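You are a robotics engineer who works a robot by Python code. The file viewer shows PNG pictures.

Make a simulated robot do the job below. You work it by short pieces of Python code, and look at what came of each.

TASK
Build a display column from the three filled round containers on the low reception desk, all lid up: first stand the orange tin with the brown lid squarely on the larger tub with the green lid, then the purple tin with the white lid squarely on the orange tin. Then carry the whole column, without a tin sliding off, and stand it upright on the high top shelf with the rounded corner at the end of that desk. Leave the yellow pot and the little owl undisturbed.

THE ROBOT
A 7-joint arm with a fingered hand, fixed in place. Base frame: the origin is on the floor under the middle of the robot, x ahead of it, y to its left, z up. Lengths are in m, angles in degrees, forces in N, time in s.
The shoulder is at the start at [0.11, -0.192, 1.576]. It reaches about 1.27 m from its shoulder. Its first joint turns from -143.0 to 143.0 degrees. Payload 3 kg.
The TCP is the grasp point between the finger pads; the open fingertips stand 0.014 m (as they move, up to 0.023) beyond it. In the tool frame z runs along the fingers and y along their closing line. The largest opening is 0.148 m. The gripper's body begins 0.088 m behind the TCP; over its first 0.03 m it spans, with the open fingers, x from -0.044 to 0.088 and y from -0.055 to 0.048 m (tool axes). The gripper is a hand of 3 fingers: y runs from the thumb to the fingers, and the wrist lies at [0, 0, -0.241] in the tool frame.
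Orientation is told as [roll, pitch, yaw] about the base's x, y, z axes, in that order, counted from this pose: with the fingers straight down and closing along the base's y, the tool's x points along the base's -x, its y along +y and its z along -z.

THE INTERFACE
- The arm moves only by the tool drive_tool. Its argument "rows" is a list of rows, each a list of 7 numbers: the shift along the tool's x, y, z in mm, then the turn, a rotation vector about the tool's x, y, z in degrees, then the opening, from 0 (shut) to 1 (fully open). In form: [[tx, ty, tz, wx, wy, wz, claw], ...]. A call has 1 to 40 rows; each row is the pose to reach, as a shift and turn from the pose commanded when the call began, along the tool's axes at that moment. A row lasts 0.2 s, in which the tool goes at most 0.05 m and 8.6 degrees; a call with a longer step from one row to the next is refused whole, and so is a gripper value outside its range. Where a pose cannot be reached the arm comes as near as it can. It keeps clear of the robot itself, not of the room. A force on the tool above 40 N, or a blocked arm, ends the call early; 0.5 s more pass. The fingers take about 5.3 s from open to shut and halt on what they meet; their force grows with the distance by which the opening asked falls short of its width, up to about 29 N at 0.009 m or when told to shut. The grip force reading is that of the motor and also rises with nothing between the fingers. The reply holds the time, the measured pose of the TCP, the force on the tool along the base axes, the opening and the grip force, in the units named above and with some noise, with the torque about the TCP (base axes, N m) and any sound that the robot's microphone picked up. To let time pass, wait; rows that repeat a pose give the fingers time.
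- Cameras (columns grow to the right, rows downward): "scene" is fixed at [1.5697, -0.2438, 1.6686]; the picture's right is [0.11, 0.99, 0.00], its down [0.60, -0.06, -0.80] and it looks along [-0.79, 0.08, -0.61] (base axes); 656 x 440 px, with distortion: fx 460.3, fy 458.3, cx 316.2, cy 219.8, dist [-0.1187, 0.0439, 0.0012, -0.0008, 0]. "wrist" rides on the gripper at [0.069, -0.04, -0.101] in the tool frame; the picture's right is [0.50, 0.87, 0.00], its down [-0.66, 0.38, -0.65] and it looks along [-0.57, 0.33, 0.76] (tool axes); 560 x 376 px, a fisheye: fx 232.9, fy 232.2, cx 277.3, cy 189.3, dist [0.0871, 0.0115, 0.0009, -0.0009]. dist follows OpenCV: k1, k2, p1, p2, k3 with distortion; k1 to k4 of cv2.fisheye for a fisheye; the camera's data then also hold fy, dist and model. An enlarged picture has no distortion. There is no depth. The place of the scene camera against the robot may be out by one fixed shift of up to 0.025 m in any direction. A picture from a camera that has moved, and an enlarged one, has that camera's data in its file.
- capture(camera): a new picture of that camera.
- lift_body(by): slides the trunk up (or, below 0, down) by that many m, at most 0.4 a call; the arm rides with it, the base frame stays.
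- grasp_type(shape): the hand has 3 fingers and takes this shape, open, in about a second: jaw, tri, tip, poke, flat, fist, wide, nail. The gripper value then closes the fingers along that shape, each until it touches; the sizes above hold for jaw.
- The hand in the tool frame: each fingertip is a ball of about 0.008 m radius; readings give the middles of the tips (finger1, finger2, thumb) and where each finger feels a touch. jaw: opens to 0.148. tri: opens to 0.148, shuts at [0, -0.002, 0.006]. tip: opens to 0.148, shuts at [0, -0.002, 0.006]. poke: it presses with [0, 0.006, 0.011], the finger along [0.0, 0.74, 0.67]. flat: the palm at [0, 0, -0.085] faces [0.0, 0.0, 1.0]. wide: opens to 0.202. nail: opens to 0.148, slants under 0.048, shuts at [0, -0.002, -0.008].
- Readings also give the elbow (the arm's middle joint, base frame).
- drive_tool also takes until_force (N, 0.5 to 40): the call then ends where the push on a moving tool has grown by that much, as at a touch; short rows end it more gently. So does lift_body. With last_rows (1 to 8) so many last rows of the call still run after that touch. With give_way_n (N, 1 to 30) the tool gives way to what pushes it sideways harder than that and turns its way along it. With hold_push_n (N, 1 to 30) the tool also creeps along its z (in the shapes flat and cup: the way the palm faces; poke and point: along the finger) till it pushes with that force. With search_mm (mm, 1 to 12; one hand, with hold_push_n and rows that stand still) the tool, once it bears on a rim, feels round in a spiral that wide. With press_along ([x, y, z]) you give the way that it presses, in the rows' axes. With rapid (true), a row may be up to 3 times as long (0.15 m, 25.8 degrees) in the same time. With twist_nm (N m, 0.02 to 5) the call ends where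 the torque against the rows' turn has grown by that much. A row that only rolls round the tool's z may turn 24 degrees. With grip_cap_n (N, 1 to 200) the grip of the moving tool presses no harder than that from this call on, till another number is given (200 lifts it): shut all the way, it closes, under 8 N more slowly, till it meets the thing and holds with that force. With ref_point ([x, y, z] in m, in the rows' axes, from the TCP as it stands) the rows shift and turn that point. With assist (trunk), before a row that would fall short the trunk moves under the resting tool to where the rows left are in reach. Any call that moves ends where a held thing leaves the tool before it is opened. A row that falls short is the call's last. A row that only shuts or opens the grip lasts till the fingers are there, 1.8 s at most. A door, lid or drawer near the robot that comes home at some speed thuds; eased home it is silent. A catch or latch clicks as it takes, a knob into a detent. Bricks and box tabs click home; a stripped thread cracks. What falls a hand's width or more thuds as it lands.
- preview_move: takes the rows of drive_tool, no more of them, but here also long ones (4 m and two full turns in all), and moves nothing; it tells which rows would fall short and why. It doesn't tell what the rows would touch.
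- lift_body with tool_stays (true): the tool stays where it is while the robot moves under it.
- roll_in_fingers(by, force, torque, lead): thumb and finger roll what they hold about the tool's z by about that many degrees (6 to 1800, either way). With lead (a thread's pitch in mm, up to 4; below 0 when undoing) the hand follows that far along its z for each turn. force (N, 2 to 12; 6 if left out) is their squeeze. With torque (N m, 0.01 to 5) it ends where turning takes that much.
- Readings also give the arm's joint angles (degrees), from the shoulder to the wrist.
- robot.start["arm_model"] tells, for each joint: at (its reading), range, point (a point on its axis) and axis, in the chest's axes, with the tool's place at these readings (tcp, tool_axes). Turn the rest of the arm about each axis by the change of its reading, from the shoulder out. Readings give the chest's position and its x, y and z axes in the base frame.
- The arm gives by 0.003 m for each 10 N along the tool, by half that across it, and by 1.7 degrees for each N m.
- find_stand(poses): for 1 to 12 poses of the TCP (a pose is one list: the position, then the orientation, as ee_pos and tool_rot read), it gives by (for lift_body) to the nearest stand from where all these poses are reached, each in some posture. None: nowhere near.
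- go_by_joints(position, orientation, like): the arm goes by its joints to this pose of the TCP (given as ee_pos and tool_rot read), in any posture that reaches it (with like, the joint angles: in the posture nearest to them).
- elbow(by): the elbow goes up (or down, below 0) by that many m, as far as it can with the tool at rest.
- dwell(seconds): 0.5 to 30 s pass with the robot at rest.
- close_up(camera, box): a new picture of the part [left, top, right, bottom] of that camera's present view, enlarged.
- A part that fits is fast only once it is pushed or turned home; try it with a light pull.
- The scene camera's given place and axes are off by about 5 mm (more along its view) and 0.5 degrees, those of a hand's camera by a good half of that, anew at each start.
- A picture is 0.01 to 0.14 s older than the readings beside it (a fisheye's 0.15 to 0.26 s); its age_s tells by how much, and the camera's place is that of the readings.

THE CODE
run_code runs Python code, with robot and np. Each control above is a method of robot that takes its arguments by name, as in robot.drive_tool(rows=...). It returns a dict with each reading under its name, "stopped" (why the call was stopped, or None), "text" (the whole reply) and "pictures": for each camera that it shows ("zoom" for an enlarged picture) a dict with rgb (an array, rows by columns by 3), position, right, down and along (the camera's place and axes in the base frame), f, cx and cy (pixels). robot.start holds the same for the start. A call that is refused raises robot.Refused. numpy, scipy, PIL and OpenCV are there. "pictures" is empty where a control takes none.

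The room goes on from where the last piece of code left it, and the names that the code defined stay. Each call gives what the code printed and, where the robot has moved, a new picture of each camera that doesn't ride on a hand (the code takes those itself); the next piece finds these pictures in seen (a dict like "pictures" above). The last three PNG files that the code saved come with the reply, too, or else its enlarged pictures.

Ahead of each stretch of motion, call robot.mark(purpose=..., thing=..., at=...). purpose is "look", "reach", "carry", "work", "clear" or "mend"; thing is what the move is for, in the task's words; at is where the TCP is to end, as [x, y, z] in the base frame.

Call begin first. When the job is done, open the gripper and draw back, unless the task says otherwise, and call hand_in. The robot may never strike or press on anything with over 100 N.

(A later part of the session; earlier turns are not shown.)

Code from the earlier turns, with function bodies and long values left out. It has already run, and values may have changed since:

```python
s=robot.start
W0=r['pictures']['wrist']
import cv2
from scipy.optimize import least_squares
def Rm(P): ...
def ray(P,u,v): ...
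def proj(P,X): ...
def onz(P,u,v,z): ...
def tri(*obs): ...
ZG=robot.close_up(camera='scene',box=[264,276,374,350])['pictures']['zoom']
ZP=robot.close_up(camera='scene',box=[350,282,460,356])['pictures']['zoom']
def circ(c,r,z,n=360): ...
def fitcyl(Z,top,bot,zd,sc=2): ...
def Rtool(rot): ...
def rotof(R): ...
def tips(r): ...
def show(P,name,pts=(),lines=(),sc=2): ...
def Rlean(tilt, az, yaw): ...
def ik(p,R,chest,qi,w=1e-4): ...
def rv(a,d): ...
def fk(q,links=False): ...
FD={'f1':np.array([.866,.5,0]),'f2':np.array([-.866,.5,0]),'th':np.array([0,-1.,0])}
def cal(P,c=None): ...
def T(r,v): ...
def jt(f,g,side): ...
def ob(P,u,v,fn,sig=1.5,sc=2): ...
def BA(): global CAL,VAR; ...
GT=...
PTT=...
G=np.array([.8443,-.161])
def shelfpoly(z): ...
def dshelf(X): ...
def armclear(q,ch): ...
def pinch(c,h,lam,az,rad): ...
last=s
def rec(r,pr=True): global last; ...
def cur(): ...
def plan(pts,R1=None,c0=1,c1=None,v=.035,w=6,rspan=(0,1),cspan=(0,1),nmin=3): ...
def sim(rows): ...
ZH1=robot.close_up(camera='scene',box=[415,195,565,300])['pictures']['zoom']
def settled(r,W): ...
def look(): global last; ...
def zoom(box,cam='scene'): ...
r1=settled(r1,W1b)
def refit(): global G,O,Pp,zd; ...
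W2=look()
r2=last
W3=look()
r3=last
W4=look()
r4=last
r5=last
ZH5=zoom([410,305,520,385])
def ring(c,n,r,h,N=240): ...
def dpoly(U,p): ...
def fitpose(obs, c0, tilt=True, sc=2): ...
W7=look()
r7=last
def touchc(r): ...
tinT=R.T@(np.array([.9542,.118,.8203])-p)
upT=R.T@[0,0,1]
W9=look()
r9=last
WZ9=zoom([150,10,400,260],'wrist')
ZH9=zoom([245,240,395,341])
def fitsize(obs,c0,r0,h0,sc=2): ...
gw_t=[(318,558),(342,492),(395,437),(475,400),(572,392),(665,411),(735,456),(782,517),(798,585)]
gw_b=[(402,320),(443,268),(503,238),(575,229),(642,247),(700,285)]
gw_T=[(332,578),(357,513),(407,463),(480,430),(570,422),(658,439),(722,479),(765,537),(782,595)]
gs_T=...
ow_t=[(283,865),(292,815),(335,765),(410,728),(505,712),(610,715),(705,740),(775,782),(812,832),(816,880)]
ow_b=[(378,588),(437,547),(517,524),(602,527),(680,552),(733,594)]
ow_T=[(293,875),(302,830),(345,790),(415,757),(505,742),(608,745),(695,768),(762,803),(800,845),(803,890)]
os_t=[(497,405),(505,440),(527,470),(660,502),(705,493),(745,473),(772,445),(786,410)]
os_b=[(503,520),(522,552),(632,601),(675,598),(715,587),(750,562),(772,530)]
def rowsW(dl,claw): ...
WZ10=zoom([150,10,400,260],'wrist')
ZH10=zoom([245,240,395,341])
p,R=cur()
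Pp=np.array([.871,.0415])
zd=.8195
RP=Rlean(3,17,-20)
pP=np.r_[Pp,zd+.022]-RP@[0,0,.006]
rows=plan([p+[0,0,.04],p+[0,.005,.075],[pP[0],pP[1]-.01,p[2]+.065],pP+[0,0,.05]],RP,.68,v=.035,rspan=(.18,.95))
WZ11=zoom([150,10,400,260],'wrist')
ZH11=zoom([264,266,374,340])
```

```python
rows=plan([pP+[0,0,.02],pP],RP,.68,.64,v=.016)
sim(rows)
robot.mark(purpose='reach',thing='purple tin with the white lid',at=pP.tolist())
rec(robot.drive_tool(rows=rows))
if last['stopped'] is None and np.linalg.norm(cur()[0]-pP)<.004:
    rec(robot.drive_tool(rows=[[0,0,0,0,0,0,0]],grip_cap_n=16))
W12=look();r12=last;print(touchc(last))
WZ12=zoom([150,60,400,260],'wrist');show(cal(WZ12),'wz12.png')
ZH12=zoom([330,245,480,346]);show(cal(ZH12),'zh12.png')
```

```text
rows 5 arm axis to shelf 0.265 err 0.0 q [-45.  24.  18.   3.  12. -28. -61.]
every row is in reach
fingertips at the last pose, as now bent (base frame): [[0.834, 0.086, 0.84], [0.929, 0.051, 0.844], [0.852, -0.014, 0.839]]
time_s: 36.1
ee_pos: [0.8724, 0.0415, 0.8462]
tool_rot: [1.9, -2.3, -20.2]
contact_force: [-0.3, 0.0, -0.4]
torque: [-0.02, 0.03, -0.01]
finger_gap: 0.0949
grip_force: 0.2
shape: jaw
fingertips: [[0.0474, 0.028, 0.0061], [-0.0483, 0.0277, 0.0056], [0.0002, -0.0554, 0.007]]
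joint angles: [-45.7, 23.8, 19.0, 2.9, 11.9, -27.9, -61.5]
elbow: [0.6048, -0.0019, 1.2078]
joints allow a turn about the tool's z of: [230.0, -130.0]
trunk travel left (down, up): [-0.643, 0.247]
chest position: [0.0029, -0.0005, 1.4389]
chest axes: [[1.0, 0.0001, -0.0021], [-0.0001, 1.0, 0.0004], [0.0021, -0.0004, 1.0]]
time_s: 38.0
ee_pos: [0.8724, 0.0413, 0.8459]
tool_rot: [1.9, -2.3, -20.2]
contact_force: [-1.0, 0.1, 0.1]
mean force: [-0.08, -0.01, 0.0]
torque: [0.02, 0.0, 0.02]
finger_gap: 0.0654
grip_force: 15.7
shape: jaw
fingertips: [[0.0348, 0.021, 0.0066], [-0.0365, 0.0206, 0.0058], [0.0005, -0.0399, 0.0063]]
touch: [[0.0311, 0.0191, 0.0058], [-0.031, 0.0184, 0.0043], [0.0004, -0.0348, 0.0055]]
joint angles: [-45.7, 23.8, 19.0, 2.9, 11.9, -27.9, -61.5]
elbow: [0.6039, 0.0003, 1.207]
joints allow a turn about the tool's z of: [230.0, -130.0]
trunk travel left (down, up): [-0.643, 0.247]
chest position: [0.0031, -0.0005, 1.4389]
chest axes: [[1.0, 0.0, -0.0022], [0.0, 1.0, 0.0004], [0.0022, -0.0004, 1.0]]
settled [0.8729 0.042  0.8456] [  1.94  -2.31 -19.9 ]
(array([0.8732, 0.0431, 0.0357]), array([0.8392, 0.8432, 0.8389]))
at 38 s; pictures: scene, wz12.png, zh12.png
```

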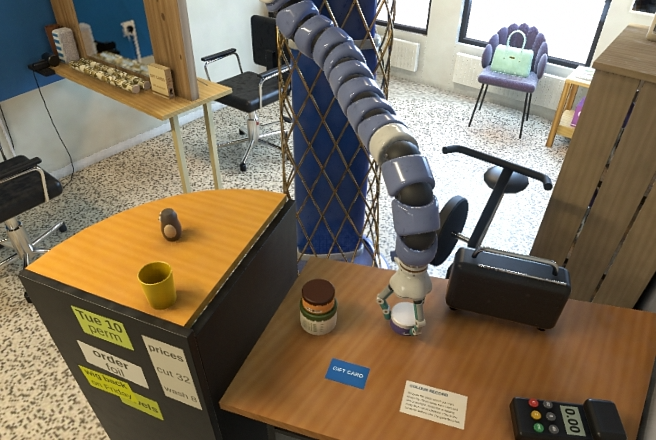

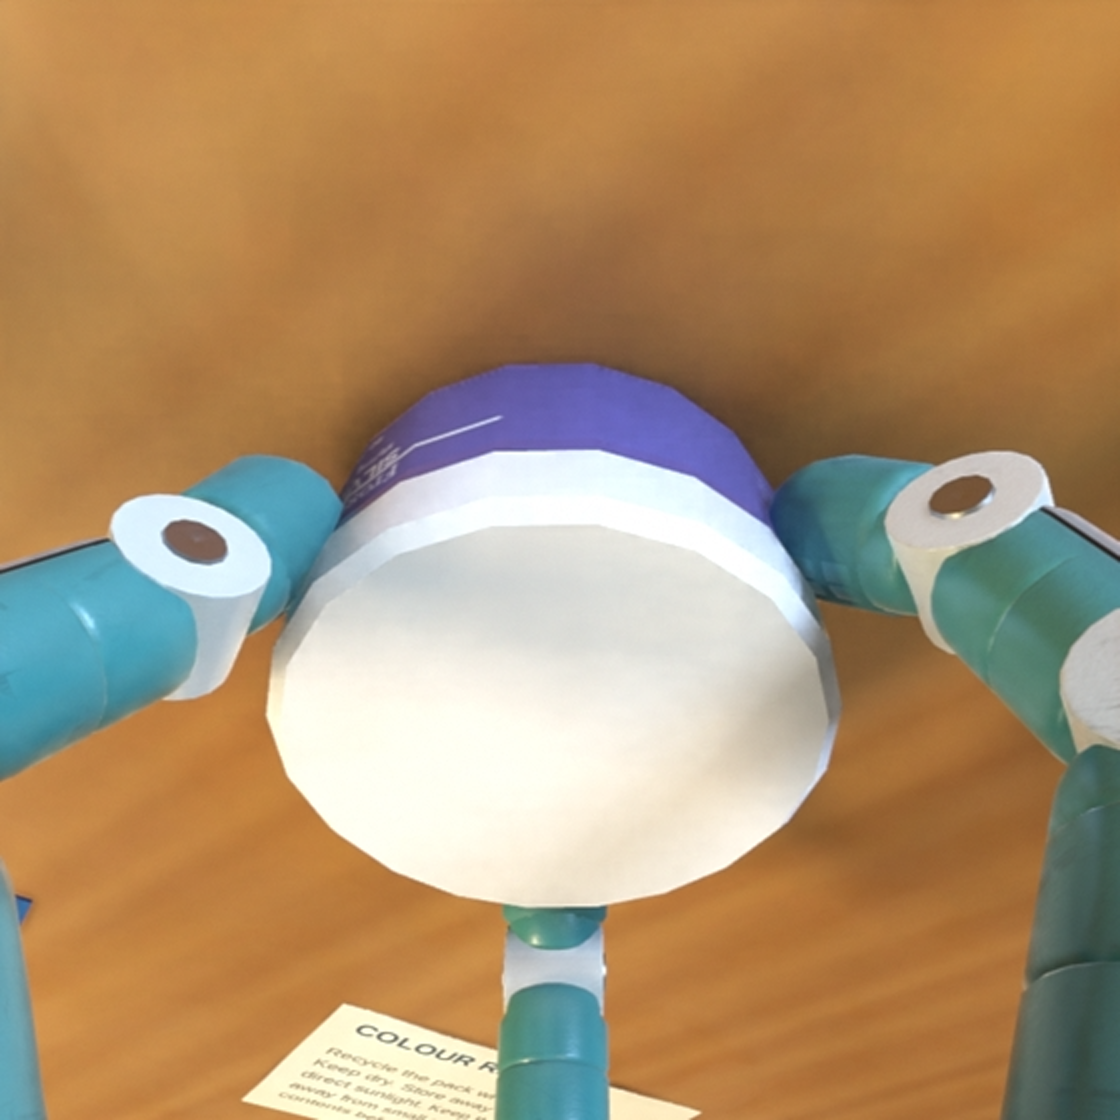

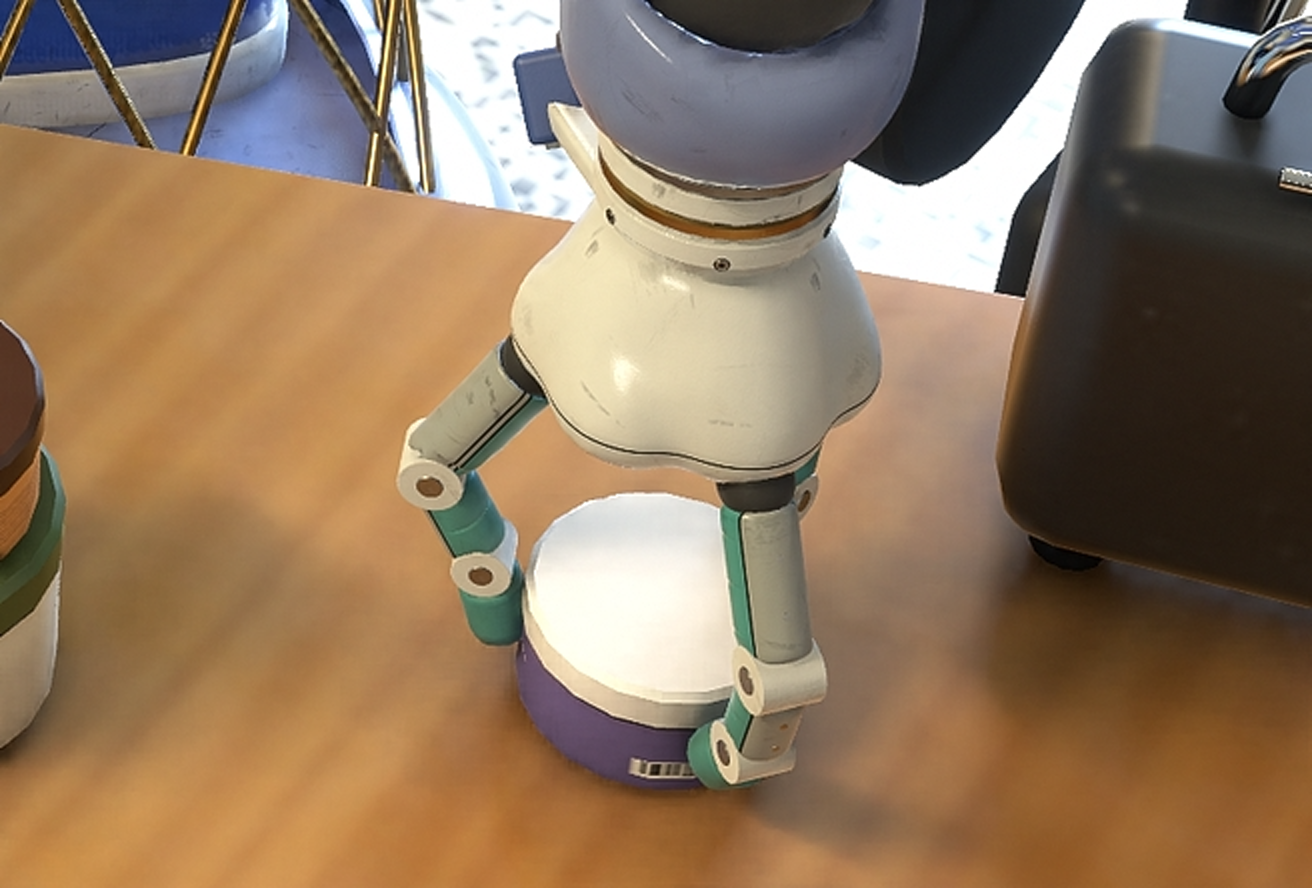

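```python
def onplane(P,r,f,off,u,v,sc=2):
    o,d=ray(cal(P),(u+.5)/sc-.5,(v+.5)/sc-.5);R=Rtool(r['tool_rot']);o=R.T@(o-np.array(r['ee_pos']));d=R.T@d
    n=np.cross([0,0,1],FD[f]);X=o+d*(off-n@o)/(n@d);return np.array([X@FD[f],X[2]]).round(4)
for nm,P,r,pts in(('open',W0,s,[(199,357),(232,242),(885,359),(853,243)]),('.067',W2,r2,[(174,358),(271,260),(901,361),(831,252)]),('.062',W3,r3,[(175,358),(290,269),(896,358),(816,257)]),('.057',W7,r7,[(184,357),(310,277),(893,358),(804,261)]),('.050/.045',W4,r4,[(198,356),(335,287),(851,368),(753,291)]),('.042',W9,r9,[(218,356),(360,297),(846,358),(745,274)])):
    print(nm,onplane(P,r,'th',.0102,*pts[0]),onplane(P,r,'th',.009,*pts[1]),onplane(P,r,'f1',-.0102,*pts[2]),onplane(P,r,'f1',-.009,*pts[3]))
print('scene f1',onplane(ZH9,r9,'f1',.0102,896,283),onplane(ZH9,r9,'f1',.009,860,396))
print('inner edge f1',[onplane(ZH9,r9,'f1',0,*p) for p in[(803,184),(822,222),(846,265)]],'outer',[onplane(ZH9,r9,'f1',0,*p) for p in[(853,130),(910,240)]])
print('thumb r1',onplane(ZH1,r1,'th',-.0102,312,560),onplane(ZH1,r1,'th',-.009,348,709),'inner',[onplane(ZH1,r1,'th',0,*p) for p in[(460,360),(445,390),(415,445),(385,497)]],'outer',[onplane(ZH1,r1,'th',0,*p) for p in[(375,325),(360,352),(318,435),(278,512)]],'tip',[onplane(ZH1,r1,'th',0,*p) for p in[(410,795),(368,836),(322,800)]])
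print('thumb r5',onplane(ZH5,r5,'th',-.0102,324,338),'inner',[onplane(ZH5,r5,'th',0,*p) for p in[(466,110),(452,140),(425,207),(398,268)]],'outer',[onplane(ZH5,r5,'th',0,*p) for p in[(370,70),(357,97),(275,285)]])
WB=zoom([40,150,240,376],'wrist');show(WB,'wb.png')
print(fitsize([(ZP,'t',PTT[0]),(ZP,'b',PTT[1]),(WZ11,'b',[(435,462),(470,433),(527,415),(583,415),(637,435),(680,468)]),(WZ11,'T',[(395,570),(425,538),(465,514),(527,497),(590,499),(650,520),(697,557),(726,603),(736,653),(730,703),(708,748),(672,783),(628,807),(578,817),(528,816),(478,804),(432,780),(394,746)])],[*Pp,zd],.037,.036))
print(fitsize([(ZH11,'t',[(452,280),(458,330),(483,374),(528,411),(585,435),(648,441),(712,435),(768,411),(812,374),(838,330),(844,283)]),(ZH11,'b',[(462,462),(480,500),(515,533),(563,558),(620,570),(680,570),(738,556),(785,527),(820,488)]),(ZH11,'T',[(463,275),(468,320),(492,363),(535,397),(588,418),(648,425),(710,418),(762,397),(803,362),(828,320),(832,275),(812,222),(775,188),(727,165),(672,153),(615,154),(560,168),(510,193),(475,228)]),(WZ10,'t',[(a,b+2) for a,b in ow_t]),(WZ10,'b',[(a,b+2) for a,b in ow_b]),(WZ10,'T',[(a,b+2) for a,b in ow_T])],[*G,zd+.067],.037,.037))
```

```text
open [ 0.0667 -0.0473] [ 0.0795 -0.0149] [ 0.067  -0.0477] [ 0.0785 -0.0153]
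.067 [ 0.0698 -0.0494] [ 0.07   -0.0151] [ 0.0689 -0.0493] [ 0.0735 -0.0151]
.062 [ 0.0697 -0.0494] [ 0.0654 -0.0153] [ 0.0685 -0.0484] [ 0.0703 -0.0146]
.057 [ 0.0686 -0.0485] [ 0.0608 -0.0151] [ 0.0681 -0.0481] [ 0.0677 -0.0142]
.050/.045 [ 0.0669 -0.0471] [ 0.0551 -0.0148] [ 0.0617 -0.0467] [ 0.0552 -0.0167]
.042 [ 0.0642 -0.0455] [ 0.0494 -0.0145] [ 0.062  -0.0444] [ 0.0558 -0.0099]
scene f1 [ 0.0622 -0.0458] [ 0.0562 -0.0127]
inner edge f1 [array([ 0.0387, -0.0707]), array([ 0.0447, -0.0593]), array([ 0.0524, -0.0462])] outer [array([ 0.0506, -0.0849]), array([ 0.0691, -0.0518])]
thumb r1 [ 0.0706 -0.0498] [ 0.0699 -0.016 ] inner [array([ 0.0302, -0.0834]), array([ 0.0346, -0.0777]), array([ 0.0431, -0.0674]), array([ 0.0516, -0.0576])] outer [array([ 0.0458, -0.0948]), array([ 0.0501, -0.0897]), array([ 0.0625, -0.074 ]), array([ 0.0742, -0.0593])] tip [array([0.0602, 0.008 ]), array([0.0708, 0.0151]), array([0.0786, 0.0052])]
thumb r5 [ 0.0671 -0.0484] inner [array([ 0.0304, -0.0834]), array([ 0.0343, -0.0781]), array([ 0.0422, -0.0661]), array([ 0.0499, -0.0552])] outer [array([ 0.0462, -0.095 ]), array([ 0.0498, -0.0902]), array([ 0.0735, -0.0566])]
(array([0.8716, 0.0412, 0.8215, 0.0377, 0.0355, 0.0023, 0.0011]), np.float64(2.4))
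(array([ 0.843 , -0.1596,  0.8876,  0.0367,  0.0365,  0.0017,  0.0026]), np.float64(3.2))
at 38 s; pictures: wb.png
```

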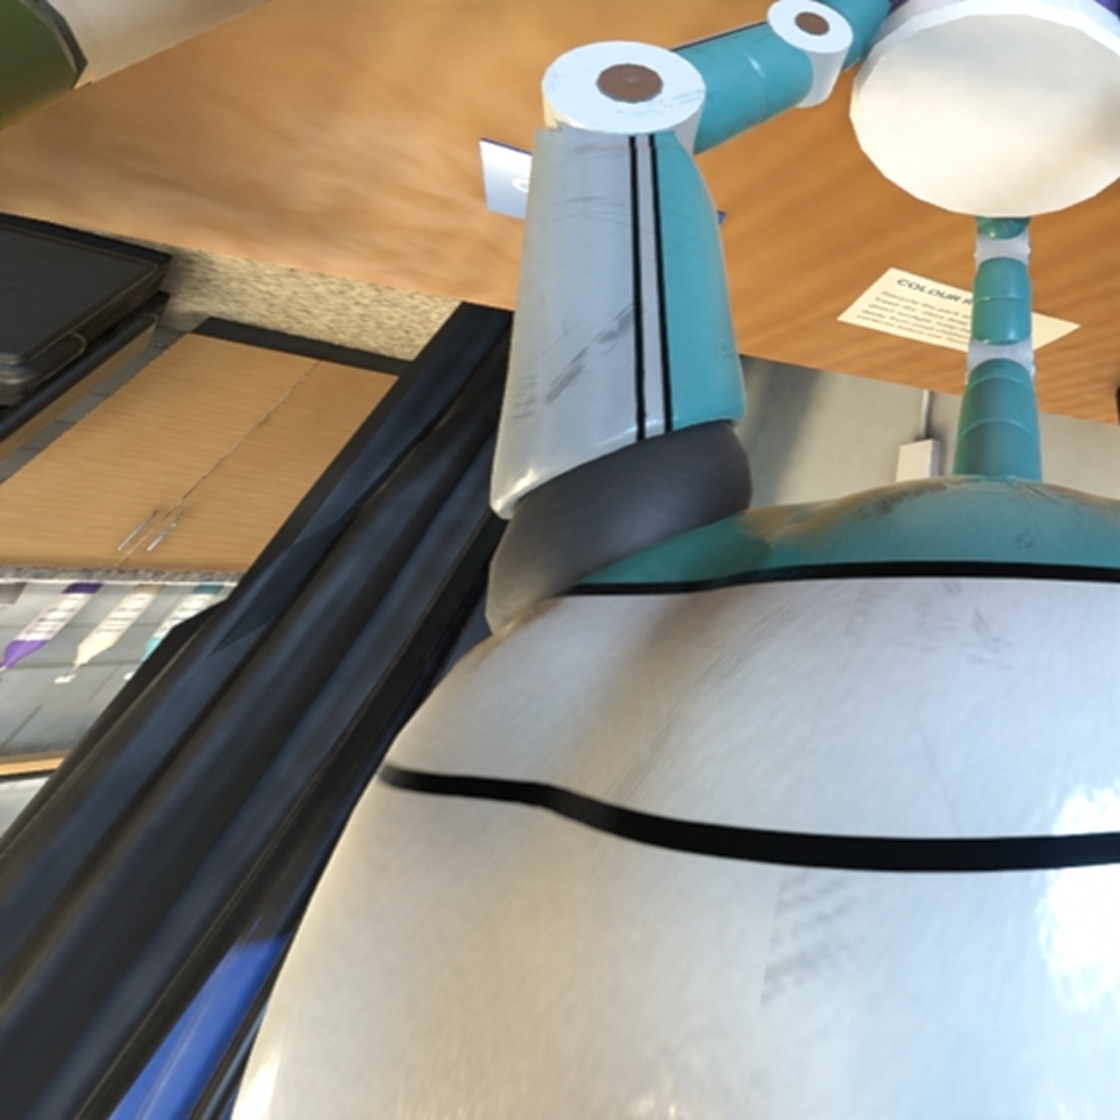

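```python
pw_T=[(282,722),(285,663),(318,610),(372,568),(440,542),(497,526),(605,525),(700,550),(772,598),(818,660),(829,720),(820,775),(788,823),(737,865),(668,893),(590,907),(512,907),(436,892),(368,860),(320,820),(288,775)]
pw_b=[(362,440),(420,394),(505,366),(598,363),(680,388),(740,435)]
res=fitpose([(WZ12,.0354,.038,pw_T),(WZ12,.0371,.002,pw_b)],[*Pp,zd]);print(res)
p,R=cur()
tinT=R.T@(np.r_[(res[0][:2]+touchc(last)[0][:2])/2,.8203]-p);print(tinT)
Rp=rv([0,0,1],-20)@R
GC=np.array([.8439,-.1603])
pPl=np.r_[GC,.927]-Rp@tinT
rows=plan([p+[0,0,.07],[p[0]-.004,p[1]-.03,pPl[2]+.04],pPl+[0,.015,.045],pPl+[0,0,.016]],Rp,0,v=.032,rspan=(.2,.95))
sim(rows)
robot.mark(purpose='carry',thing='purple tin with the white lid',at=pPl.tolist())
rec(robot.drive_tool(rows=rows))
print(armclear(np.array(last['joint angles']),np.array(last['chest position'])))
W13=look();r13=last;print(T(last,tinT))
WZ13=zoom([150,10,400,260],'wrist');show(cal(WZ13),'wz13.png')
ZH13=zoom([235,225,405,340]);show(cal(ZH13),'zh13.png')
show(W13,'w13.png')
```

```text
(array([0.8728, 0.0425, 0.8211]), array([0.1, 0.1]), np.float64(1.8))
[ 1.23379575e-03 -4.36335244e-05  2.53100339e-02]
rows 14 arm axis to shelf 0.176 err 0.0 q [-51.  18.  36.  10.  36. -37. -51.]
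every row is in reach
fingertips at the last pose, as now bent (base frame): [[0.829, -0.123, 0.964], [0.883, -0.169, 0.967], [0.817, -0.192, 0.964]]
time_s: 42.4
ee_pos: [0.8407, -0.1609, 0.9696]
tool_rot: [1.8, -2.1, -40.0]
contact_force: [0.5, 0.6, -1.3]
torque: [0.02, 0.0, 0.03]
finger_gap: 0.0654
grip_force: 16.2
shape: jaw
fingertips: [[0.0364, 0.0192, 0.006], [-0.0352, 0.0197, 0.0055], [0.0005, -0.0399, 0.0063]]
touch: [[0.0316, 0.0189, 0.0055], [-0.0315, 0.0176, 0.0042], [0.0, -0.0345, 0.0059]]
joint angles: [-44.4, 17.1, 33.5, 13.0, 40.2, -38.4, -45.5]
elbow: [0.565, -0.1764, 1.2169]
joints allow a turn about the tool's z of: [220.0, -130.0]
trunk travel left (down, up): [-0.643, 0.247]
chest position: [0.0021, -0.0022, 1.4399]
chest axes: [[1.0, -0.0001, -0.0021], [0.0001, 1.0, 0.0011], [0.0021, -0.0011, 1.0]]
0.175
settled [ 0.8416 -0.1602  0.9694] [  1.86  -2.1  -39.86]
[ 0.84184671 -0.15945132  0.94406969]
at 42 s; pictures: scene, wz13.png, zh13.png, w13.png
```

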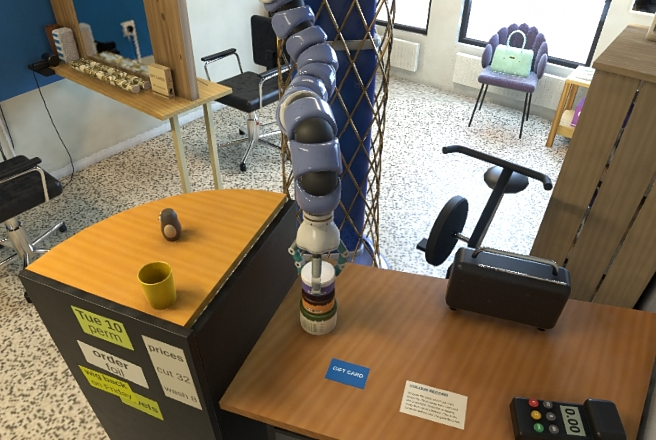

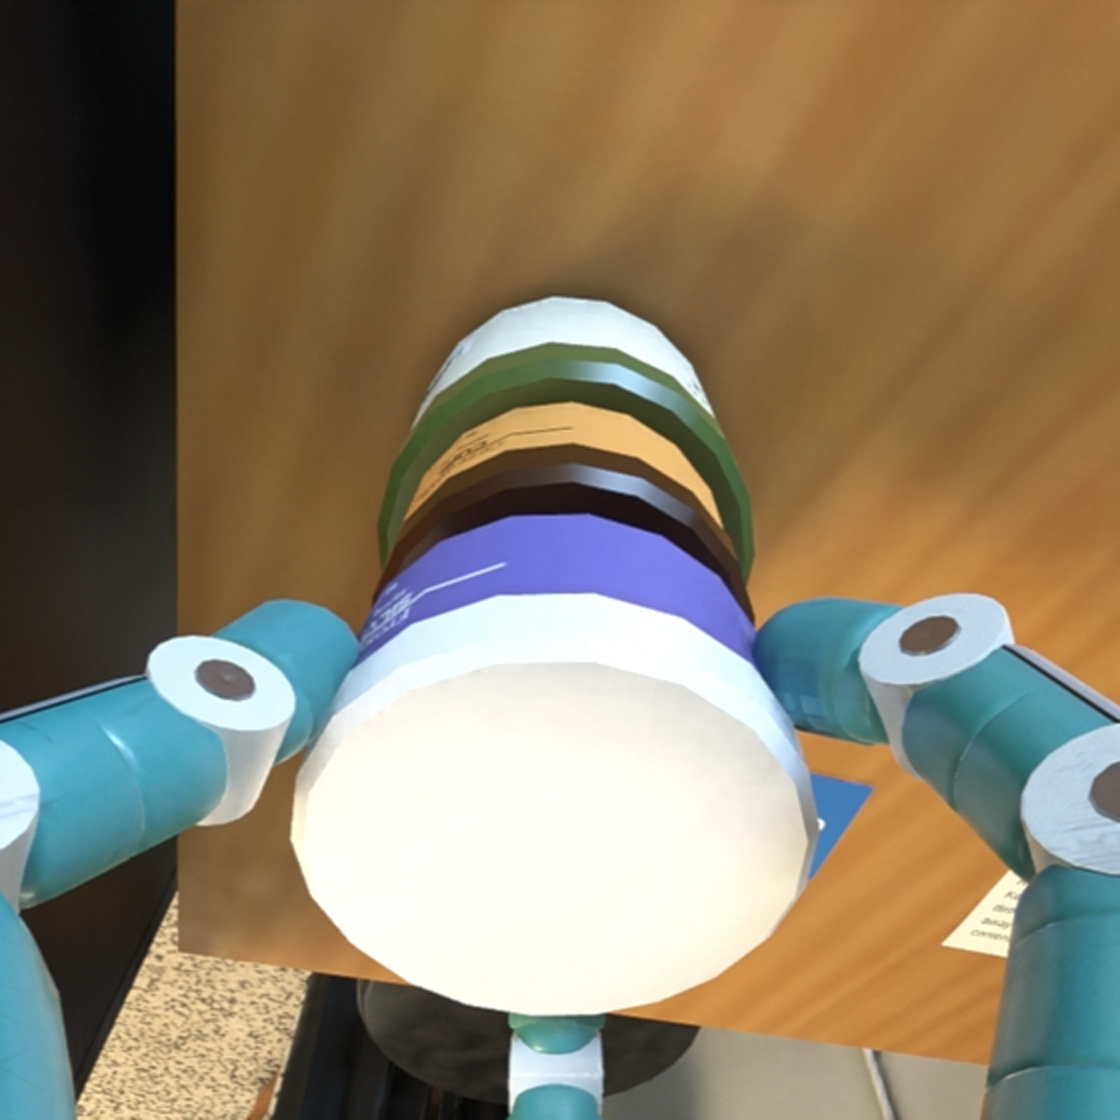

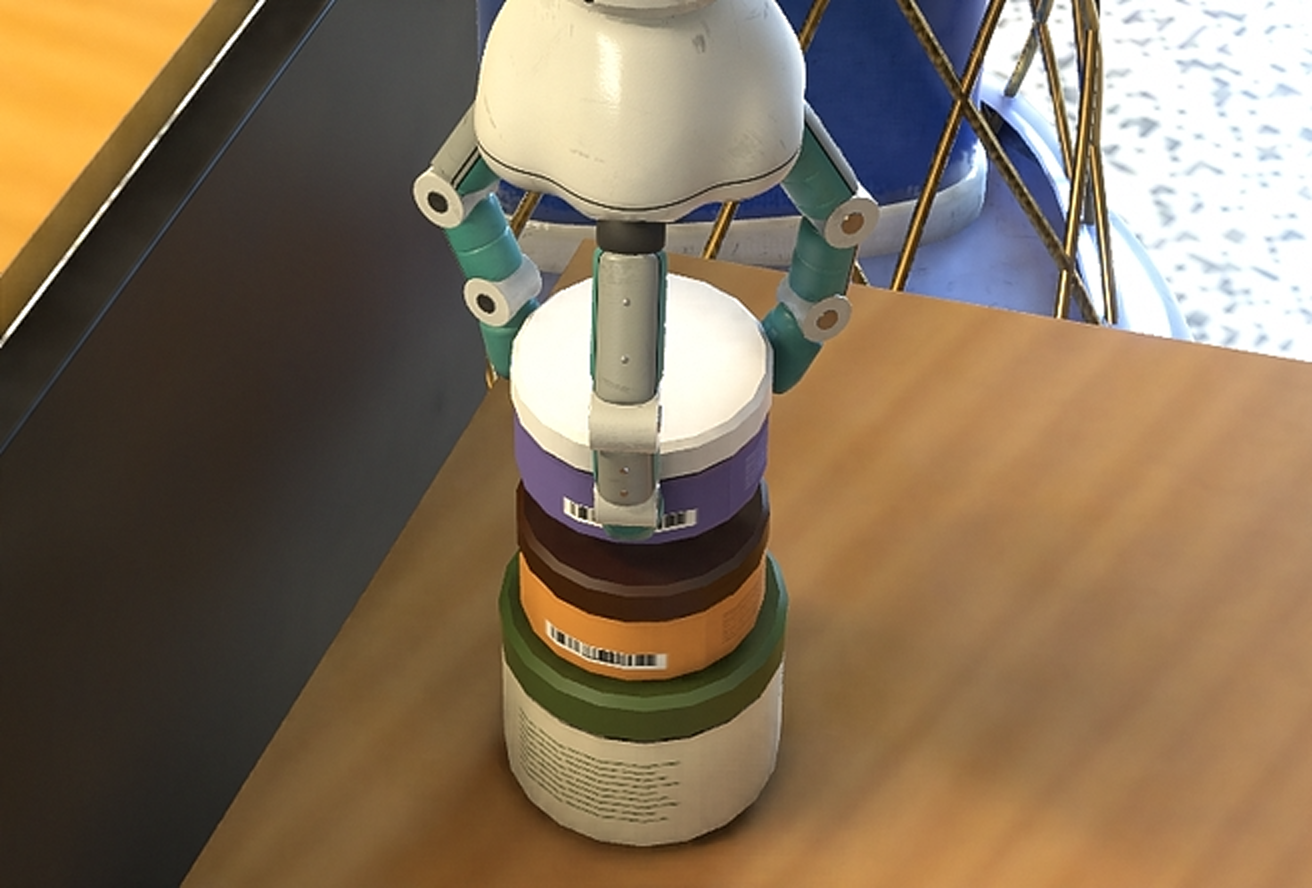

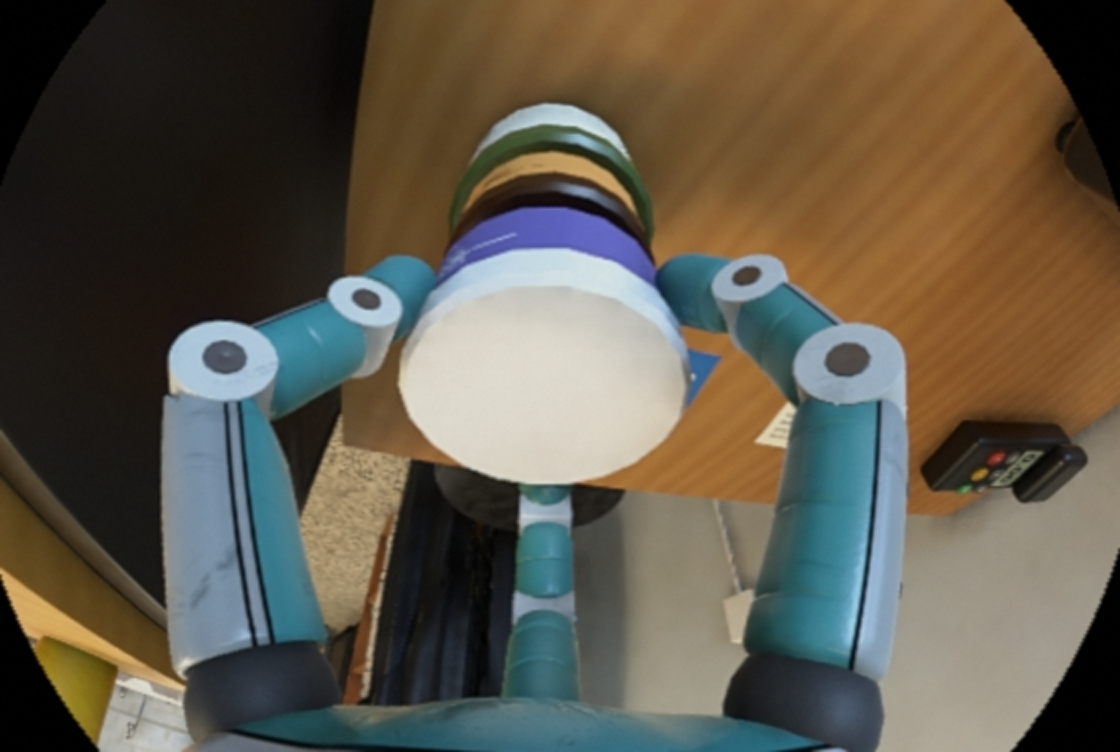

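```python
o_t=[(432,507),(475,482),(527,466),(580,463),(638,473),(687,494),(724,528)]
o_T=[(445,520),(482,497),(530,485),(580,482),(635,492),(680,512),(715,543)]
o_b=[(450,440),(490,417),(535,403),(577,401),(622,410),(662,428),(692,455)]
g_t=[(405,452),(445,408),(497,374),(552,360),(612,362),(668,385),(712,422),(738,465),(752,510)]
g_b=[(470,335),(505,310),(555,296),(605,300),(652,323),(690,360)]
p_b=[(398,572),(445,540),(512,516),(590,513),(662,535),(718,572)]
def xyat(P,pts,r,z):
    X=np.array([onz(cal(P),(u+.5)/2-.5,(v+.5)/2-.5,z)[:2] for u,v in pts]);return least_squares(lambda x:np.hypot(*(X-x).T)-r,GC).x.round(4)
print('wrist: orange',xyat(WZ13,o_t,.0367,.8876+.0365),xyat(WZ13,o_b,.0363,.8896),'tub',xyat(WZ13,g_t,.0428,.8835),xyat(WZ13,g_b,.0424,.8225),'purple',xyat(WZ13,p_b,.0371,.9465))
print('scene: orange',xyat(ZH13,[(517,500),(522,530),(538,558),(567,582),(603,593),(645,597),(688,592),(723,576),(750,553),(766,525),(769,497)],.0367,.9241),'purple',xyat(ZH13,[(510,375),(520,408),(545,433),(580,448),(690,450),(730,432),(758,405),(772,372)],.0375,.9445+.036))
WS=zoom([0,200,130,376],'wrist');show(WS,'ws.png')
ZSF=zoom([10,160,320,368]);show(ZSF,'zsf.png')
```

```text
wrist: orange [ 0.8422 -0.1578] [ 0.8422 -0.1585] tub [ 0.8434 -0.1579] [ 0.8436 -0.1578] purple [ 0.8417 -0.1593]
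scene: orange [ 0.843  -0.1591] purple [ 0.8432 -0.1607]
at 42 s; pictures: ws.png, zsf.png
```

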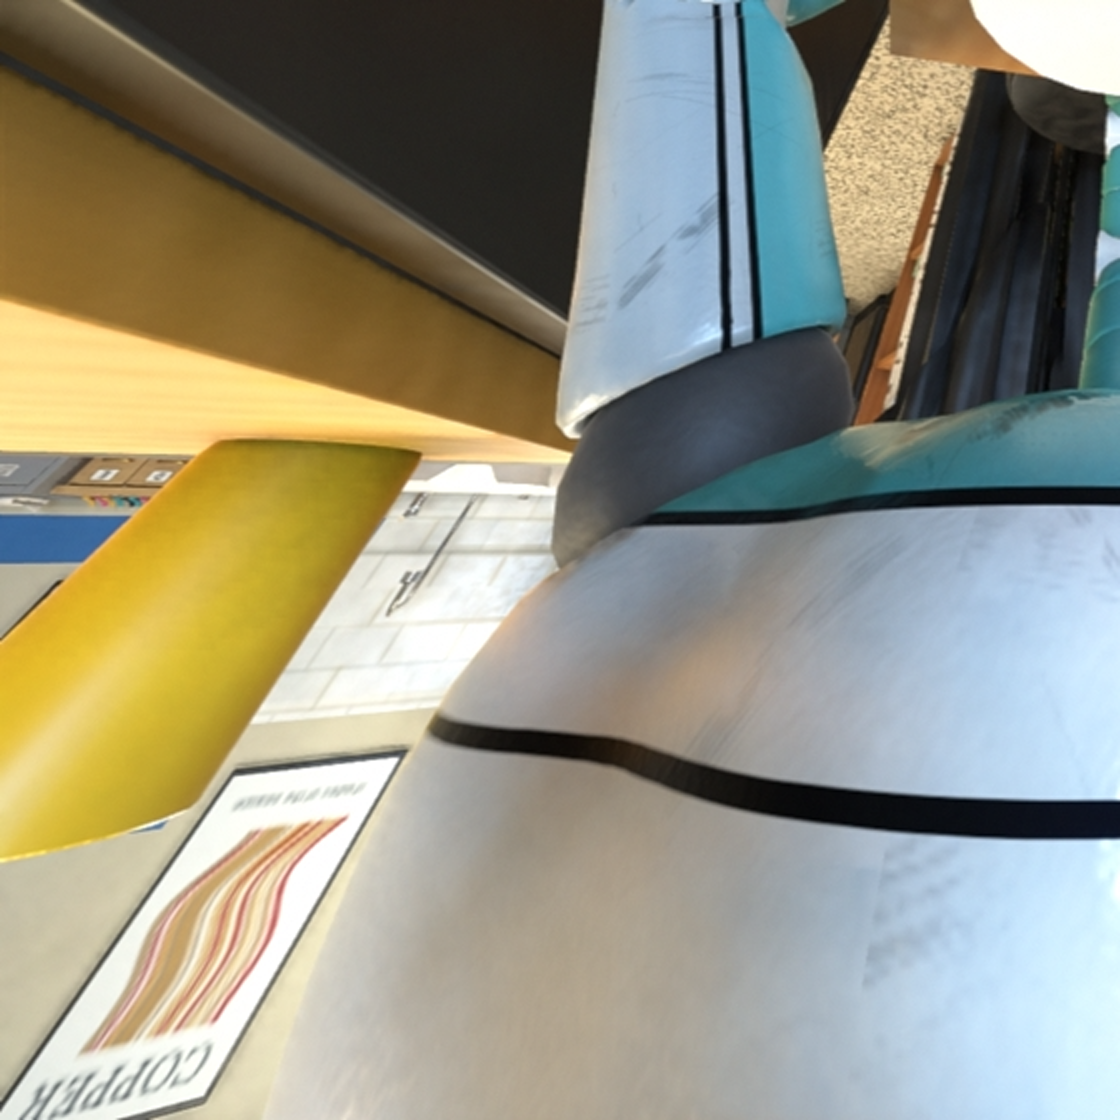

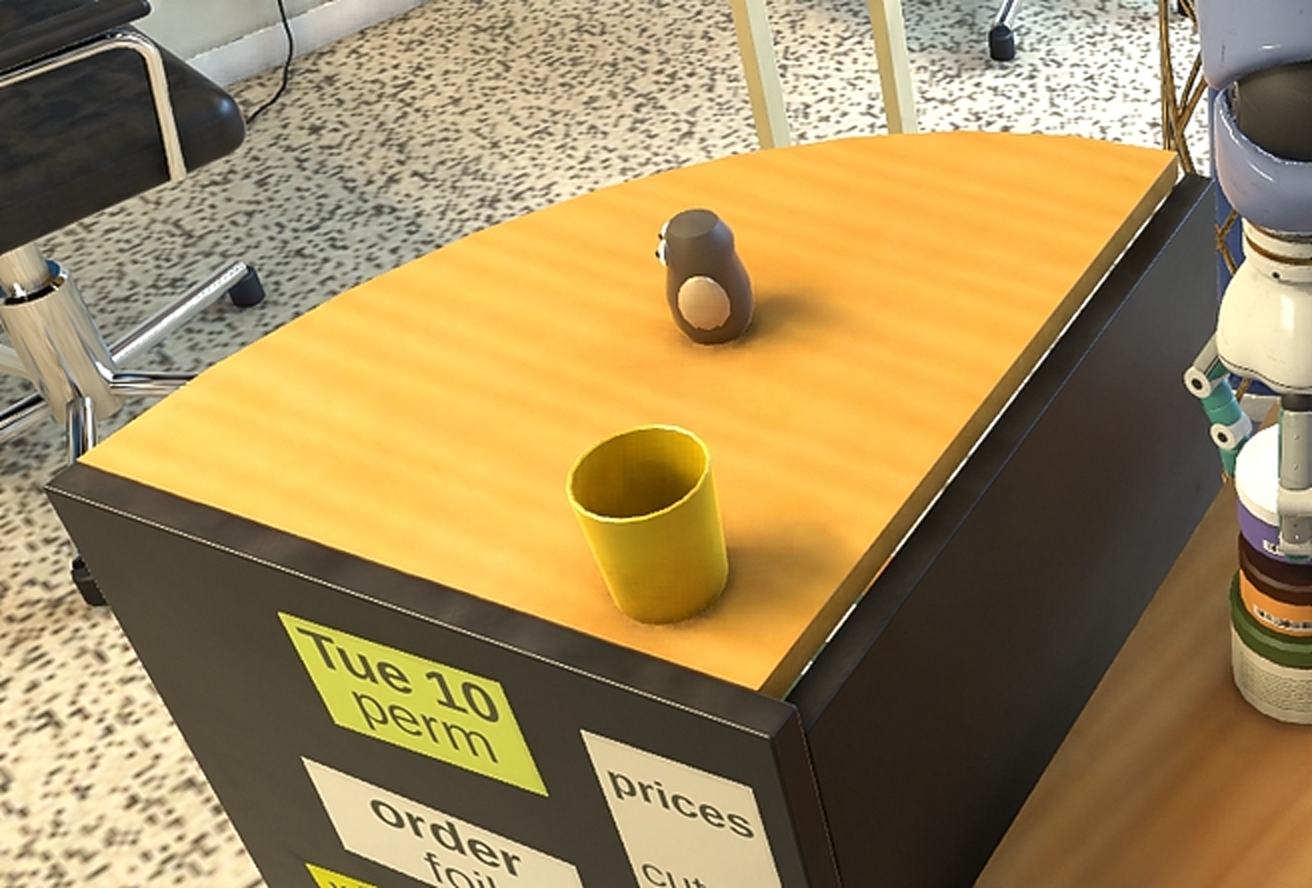

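```python
def edge3(Pa,a1,a2,Pb,pts):
    o,d1=ray(cal(Pa),a1[0]/2,a1[1]/2);_,d2=ray(cal(Pa),a2[0]/2,a2[1]/2);n=np.cross(d1,d2);out=[]
    for u,v in pts:
        q,d=ray(cal(Pb),u/2,v/2);out.append(q+d*(n@(o-q))/(n@d))
    return np.round(out,4)
print('shelf top edge',edge3(ZSF,(760,690),(1176,152),WS,[(0,295),(300,378),(540,444)]))
print('panel top edge',edge3(ZSF,(805,728),(1215,180),WS,[(170,0),(380,178),(565,325)]))
p,R=cur()
robot.mark(purpose='carry',thing='purple tin with the white lid',at=(p+[.0007,.0014,-.017]).tolist())
rec(robot.drive_tool(rows=rowsW([[.0007*min(1,z/10),.0014*min(1,z/10),-z/1000] for z in (3,7,11,13.5,15,16,17,18,19,20,21,22)],0),until_force=2.5))
W14=look();r14=last;print(T(last,tinT))
WZ14=zoom([150,10,400,260],'wrist');show(cal(WZ14),'wz14.png')
ZH14=zoom([235,225,405,340]);show(cal(ZH14),'zh14.png')
```

```text
shelf top edge [[ 0.8115 -0.3078  1.039 ]
 [ 0.8594 -0.3317  1.0394]
 [ 0.9534 -0.3786  1.0399]]
panel top edge [[ 0.7864 -0.2767  1.0135]
 [ 0.8266 -0.2952  1.0168]
 [ 0.9005 -0.3306  1.0209]]
time_s: 44.7
ee_pos: [0.8428, -0.158, 0.9552]
tool_rot: [1.7, -2.2, -40.1]
contact_force: [-0.2, 0.3, 1.0]
torque: [-0.01, 0.01, -0.02]
finger_gap: 0.0654
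grip_force: 15.6
shape: jaw
fingertips: [[0.0364, 0.0192, 0.006], [-0.0352, 0.0197, 0.0055], [0.0005, -0.0399, 0.0063]]
touch: [[0.0318, 0.0178, 0.0058], [-0.0311, 0.0182, 0.005], [-0.0005, -0.0349, 0.0063]]
joint angles: [-39.9, 16.8, 30.7, 14.1, 39.2, -38.5, -43.6]
elbow: [0.5701, -0.1859, 1.2012]
joints allow a turn about the tool's z of: [220.0, -130.0]
trunk travel left (down, up): [-0.643, 0.247]
chest position: [0.0019, -0.0022, 1.4397]
chest axes: [[1.0, 0.0, -0.0019], [0.0, 1.0, 0.0011], [0.0019, -0.0011, 1.0]]
stopped in row 9: the force on the tool changed by as much as was asked; the commanded pose now lies on the row's line, as far along as the tool got
settled [ 0.8435 -0.1602  0.9535] [  1.8   -2.13 -39.96]
[ 0.84378899 -0.15944431  0.9281601 ]
at 45 s; pictures: scene, wz14.png, zh14.png
```

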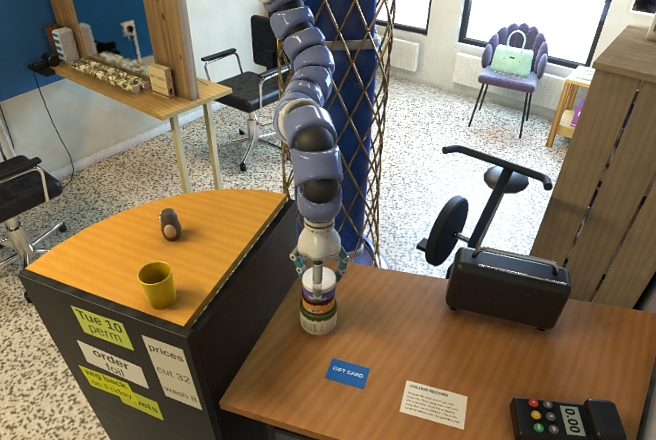

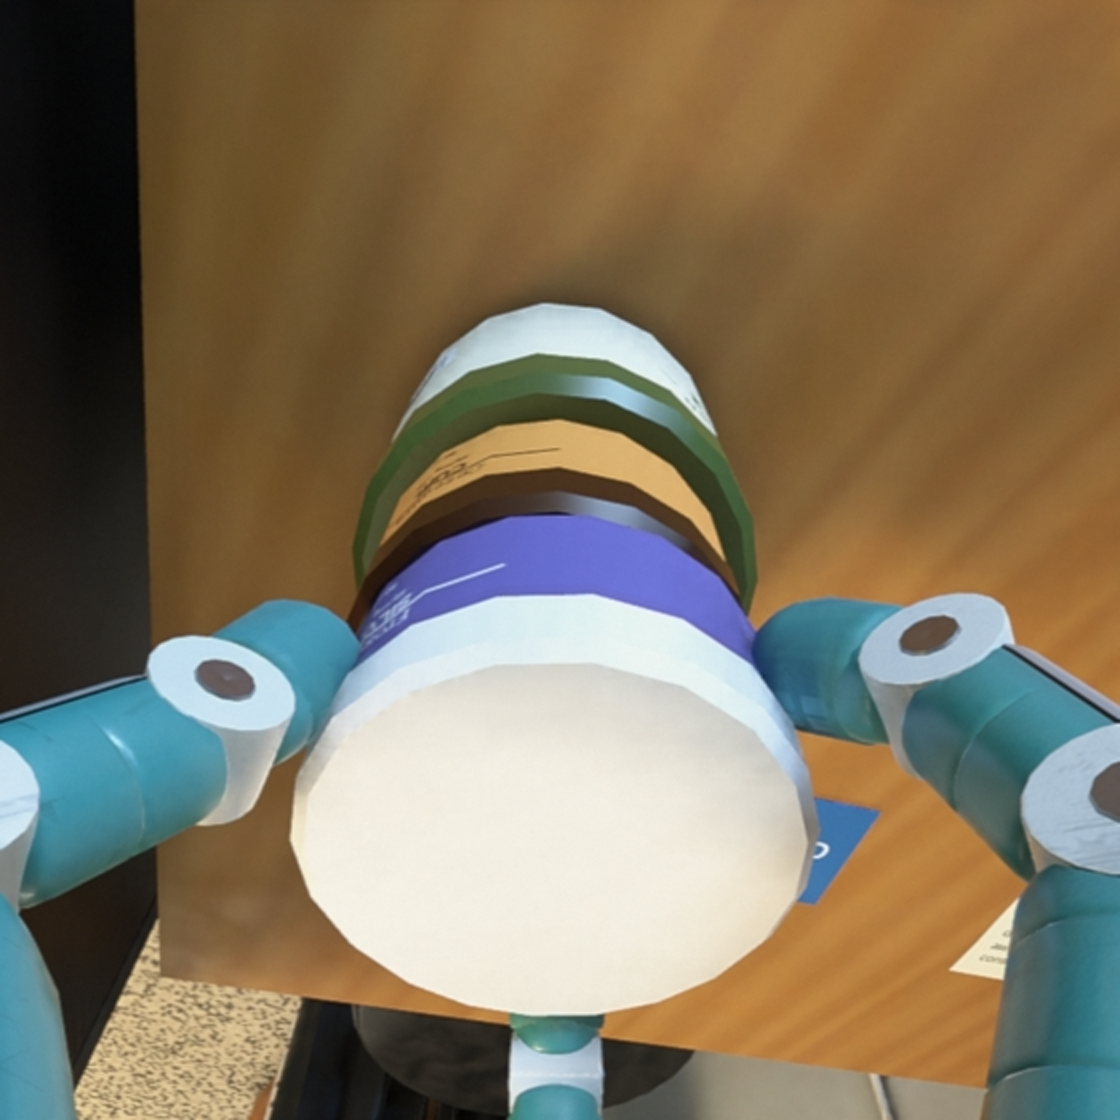

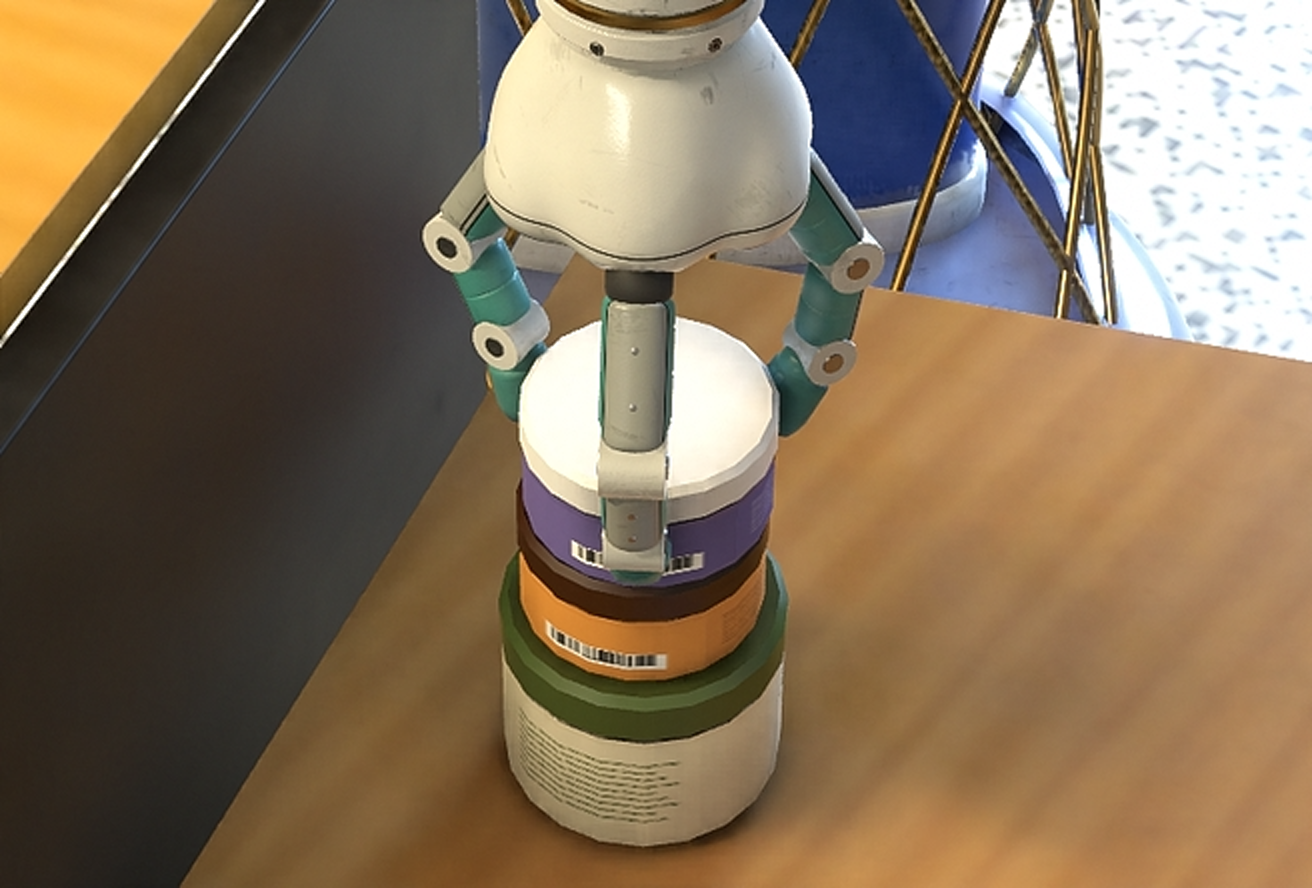

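```python
ZSH=1.04;SH=shelfpoly(ZSH)
top_=np.array([onz(cal(ZSF),u/2,v/2,ZSH)[:2] for u,v in[(760,690),(1176,152),(1065,137),(950,131),(845,139),(735,155),(635,180),(535,208),(435,250),(335,295),(210,368),(78,461)]]);print(top_.round(3).tolist())
owl=onz(cal(ZSF),714/2,328/2,ZSH)[:2];pot=onz(cal(ZSF),670/2,578/2,ZSH)[:2];print('owl',owl,'pot',pot)
ch=np.array(last['chest position']);qn=np.array(last['joint angles'])
RV=Rtool([0,0,-40]);qg,e=ik(np.r_[GC,.89],RV,ch,qn);print(qg.round(),e,armclear(qg,ch))
chu=ch+[0,0,.245]
for sp in ((.68,-.35),(.70,-.35),(.72,-.35),(.74,-.35),(.78,-.36),(.84,-.39),(.85,-.41),(.85,-.57),(.82,-.6)):
    sp=np.array(sp);de=cv2.pointPolygonTest((top_*1000).astype(np.float32),tuple(sp*1000),True)/1000
    q=qg.copy();es=[]
    for X in [*np.linspace(np.r_[GC,1.135],np.r_[sp,1.14],8),np.r_[sp,1.11]]:
        q,e=ik(X,RV,chu,q);es.append(e)
    print(sp,'edge',round(de,3),'owl',np.linalg.norm(sp-owl).round(3),'pot',np.linalg.norm(sp-pot).round(3),q.round(),round(max(es),4),armclear(q,chu),robot.find_stand(poses=[[*sp,1.11-.245,0,0,-40],[*sp,1.14-.245,0,0,-40]])['text'])
```

```text
[[1.018, -0.411], [0.627, -0.214], [0.604, -0.28], [0.591, -0.35], [0.593, -0.413], [0.605, -0.476], [0.626, -0.531], [0.649, -0.582], [0.685, -0.628], [0.722, -0.671], [0.778, -0.716], [0.843, -0.754]]
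owl [ 0.76980715 -0.46502818] pot [ 0.9488211  -0.45902097]
[-39.  18.  27.  11.  31. -36. -48.] 2.867145429192357e-08 0.132
[ 0.68 -0.35] edge 0.088 owl 0.146 pot 0.29 [ -7.   8.  31.  24.  64. -39. -38.] 0.0 0.251 by: 0.0
[ 0.7  -0.35] edge 0.088 owl 0.135 pot 0.272 [-10.   9.  31.  22.  61. -39. -41.] 0.0 0.251 by: 0.0
[ 0.72 -0.35] edge 0.079 owl 0.125 pot 0.253 [-16.   9.  33.  20.  61. -38. -44.] 0.0 0.251 by: 0.0
[ 0.74 -0.35] edge 0.07 owl 0.119 pot 0.236 [-15.  11.  30.  19.  54. -38. -47.] 0.0 0.251 by: 0.0
[ 0.78 -0.36] edge 0.061 owl 0.106 pot 0.196 [-26.  13.  32.  14.  47. -36. -57.] 0.0 0.251 by: 0.0
[ 0.84 -0.39] edge 0.061 owl 0.103 pot 0.129 [-21.  21.  24.   7.  21. -33. -72.] 0.0 0.251 by: -0.1
[ 0.85 -0.41] edge 0.075 owl 0.097 pot 0.11 [-16.  22.  22.   5.  15. -31. -74.] 0.0 0.251 by: -0.2
[ 0.85 -0.57] edge 0.077 owl 0.132 pot 0.149 [ 27.  27.   0.   1.  -0. -27. -77.] 0.009 0.252 by: -0.3
[ 0.82 -0.6 ] edge 0.091 owl 0.144 pot 0.191 [ 30.  27.   0.   1.  -0. -27. -80.] 0.0004 0.251 by: -0.3
at 45 s; pictures: scene
```

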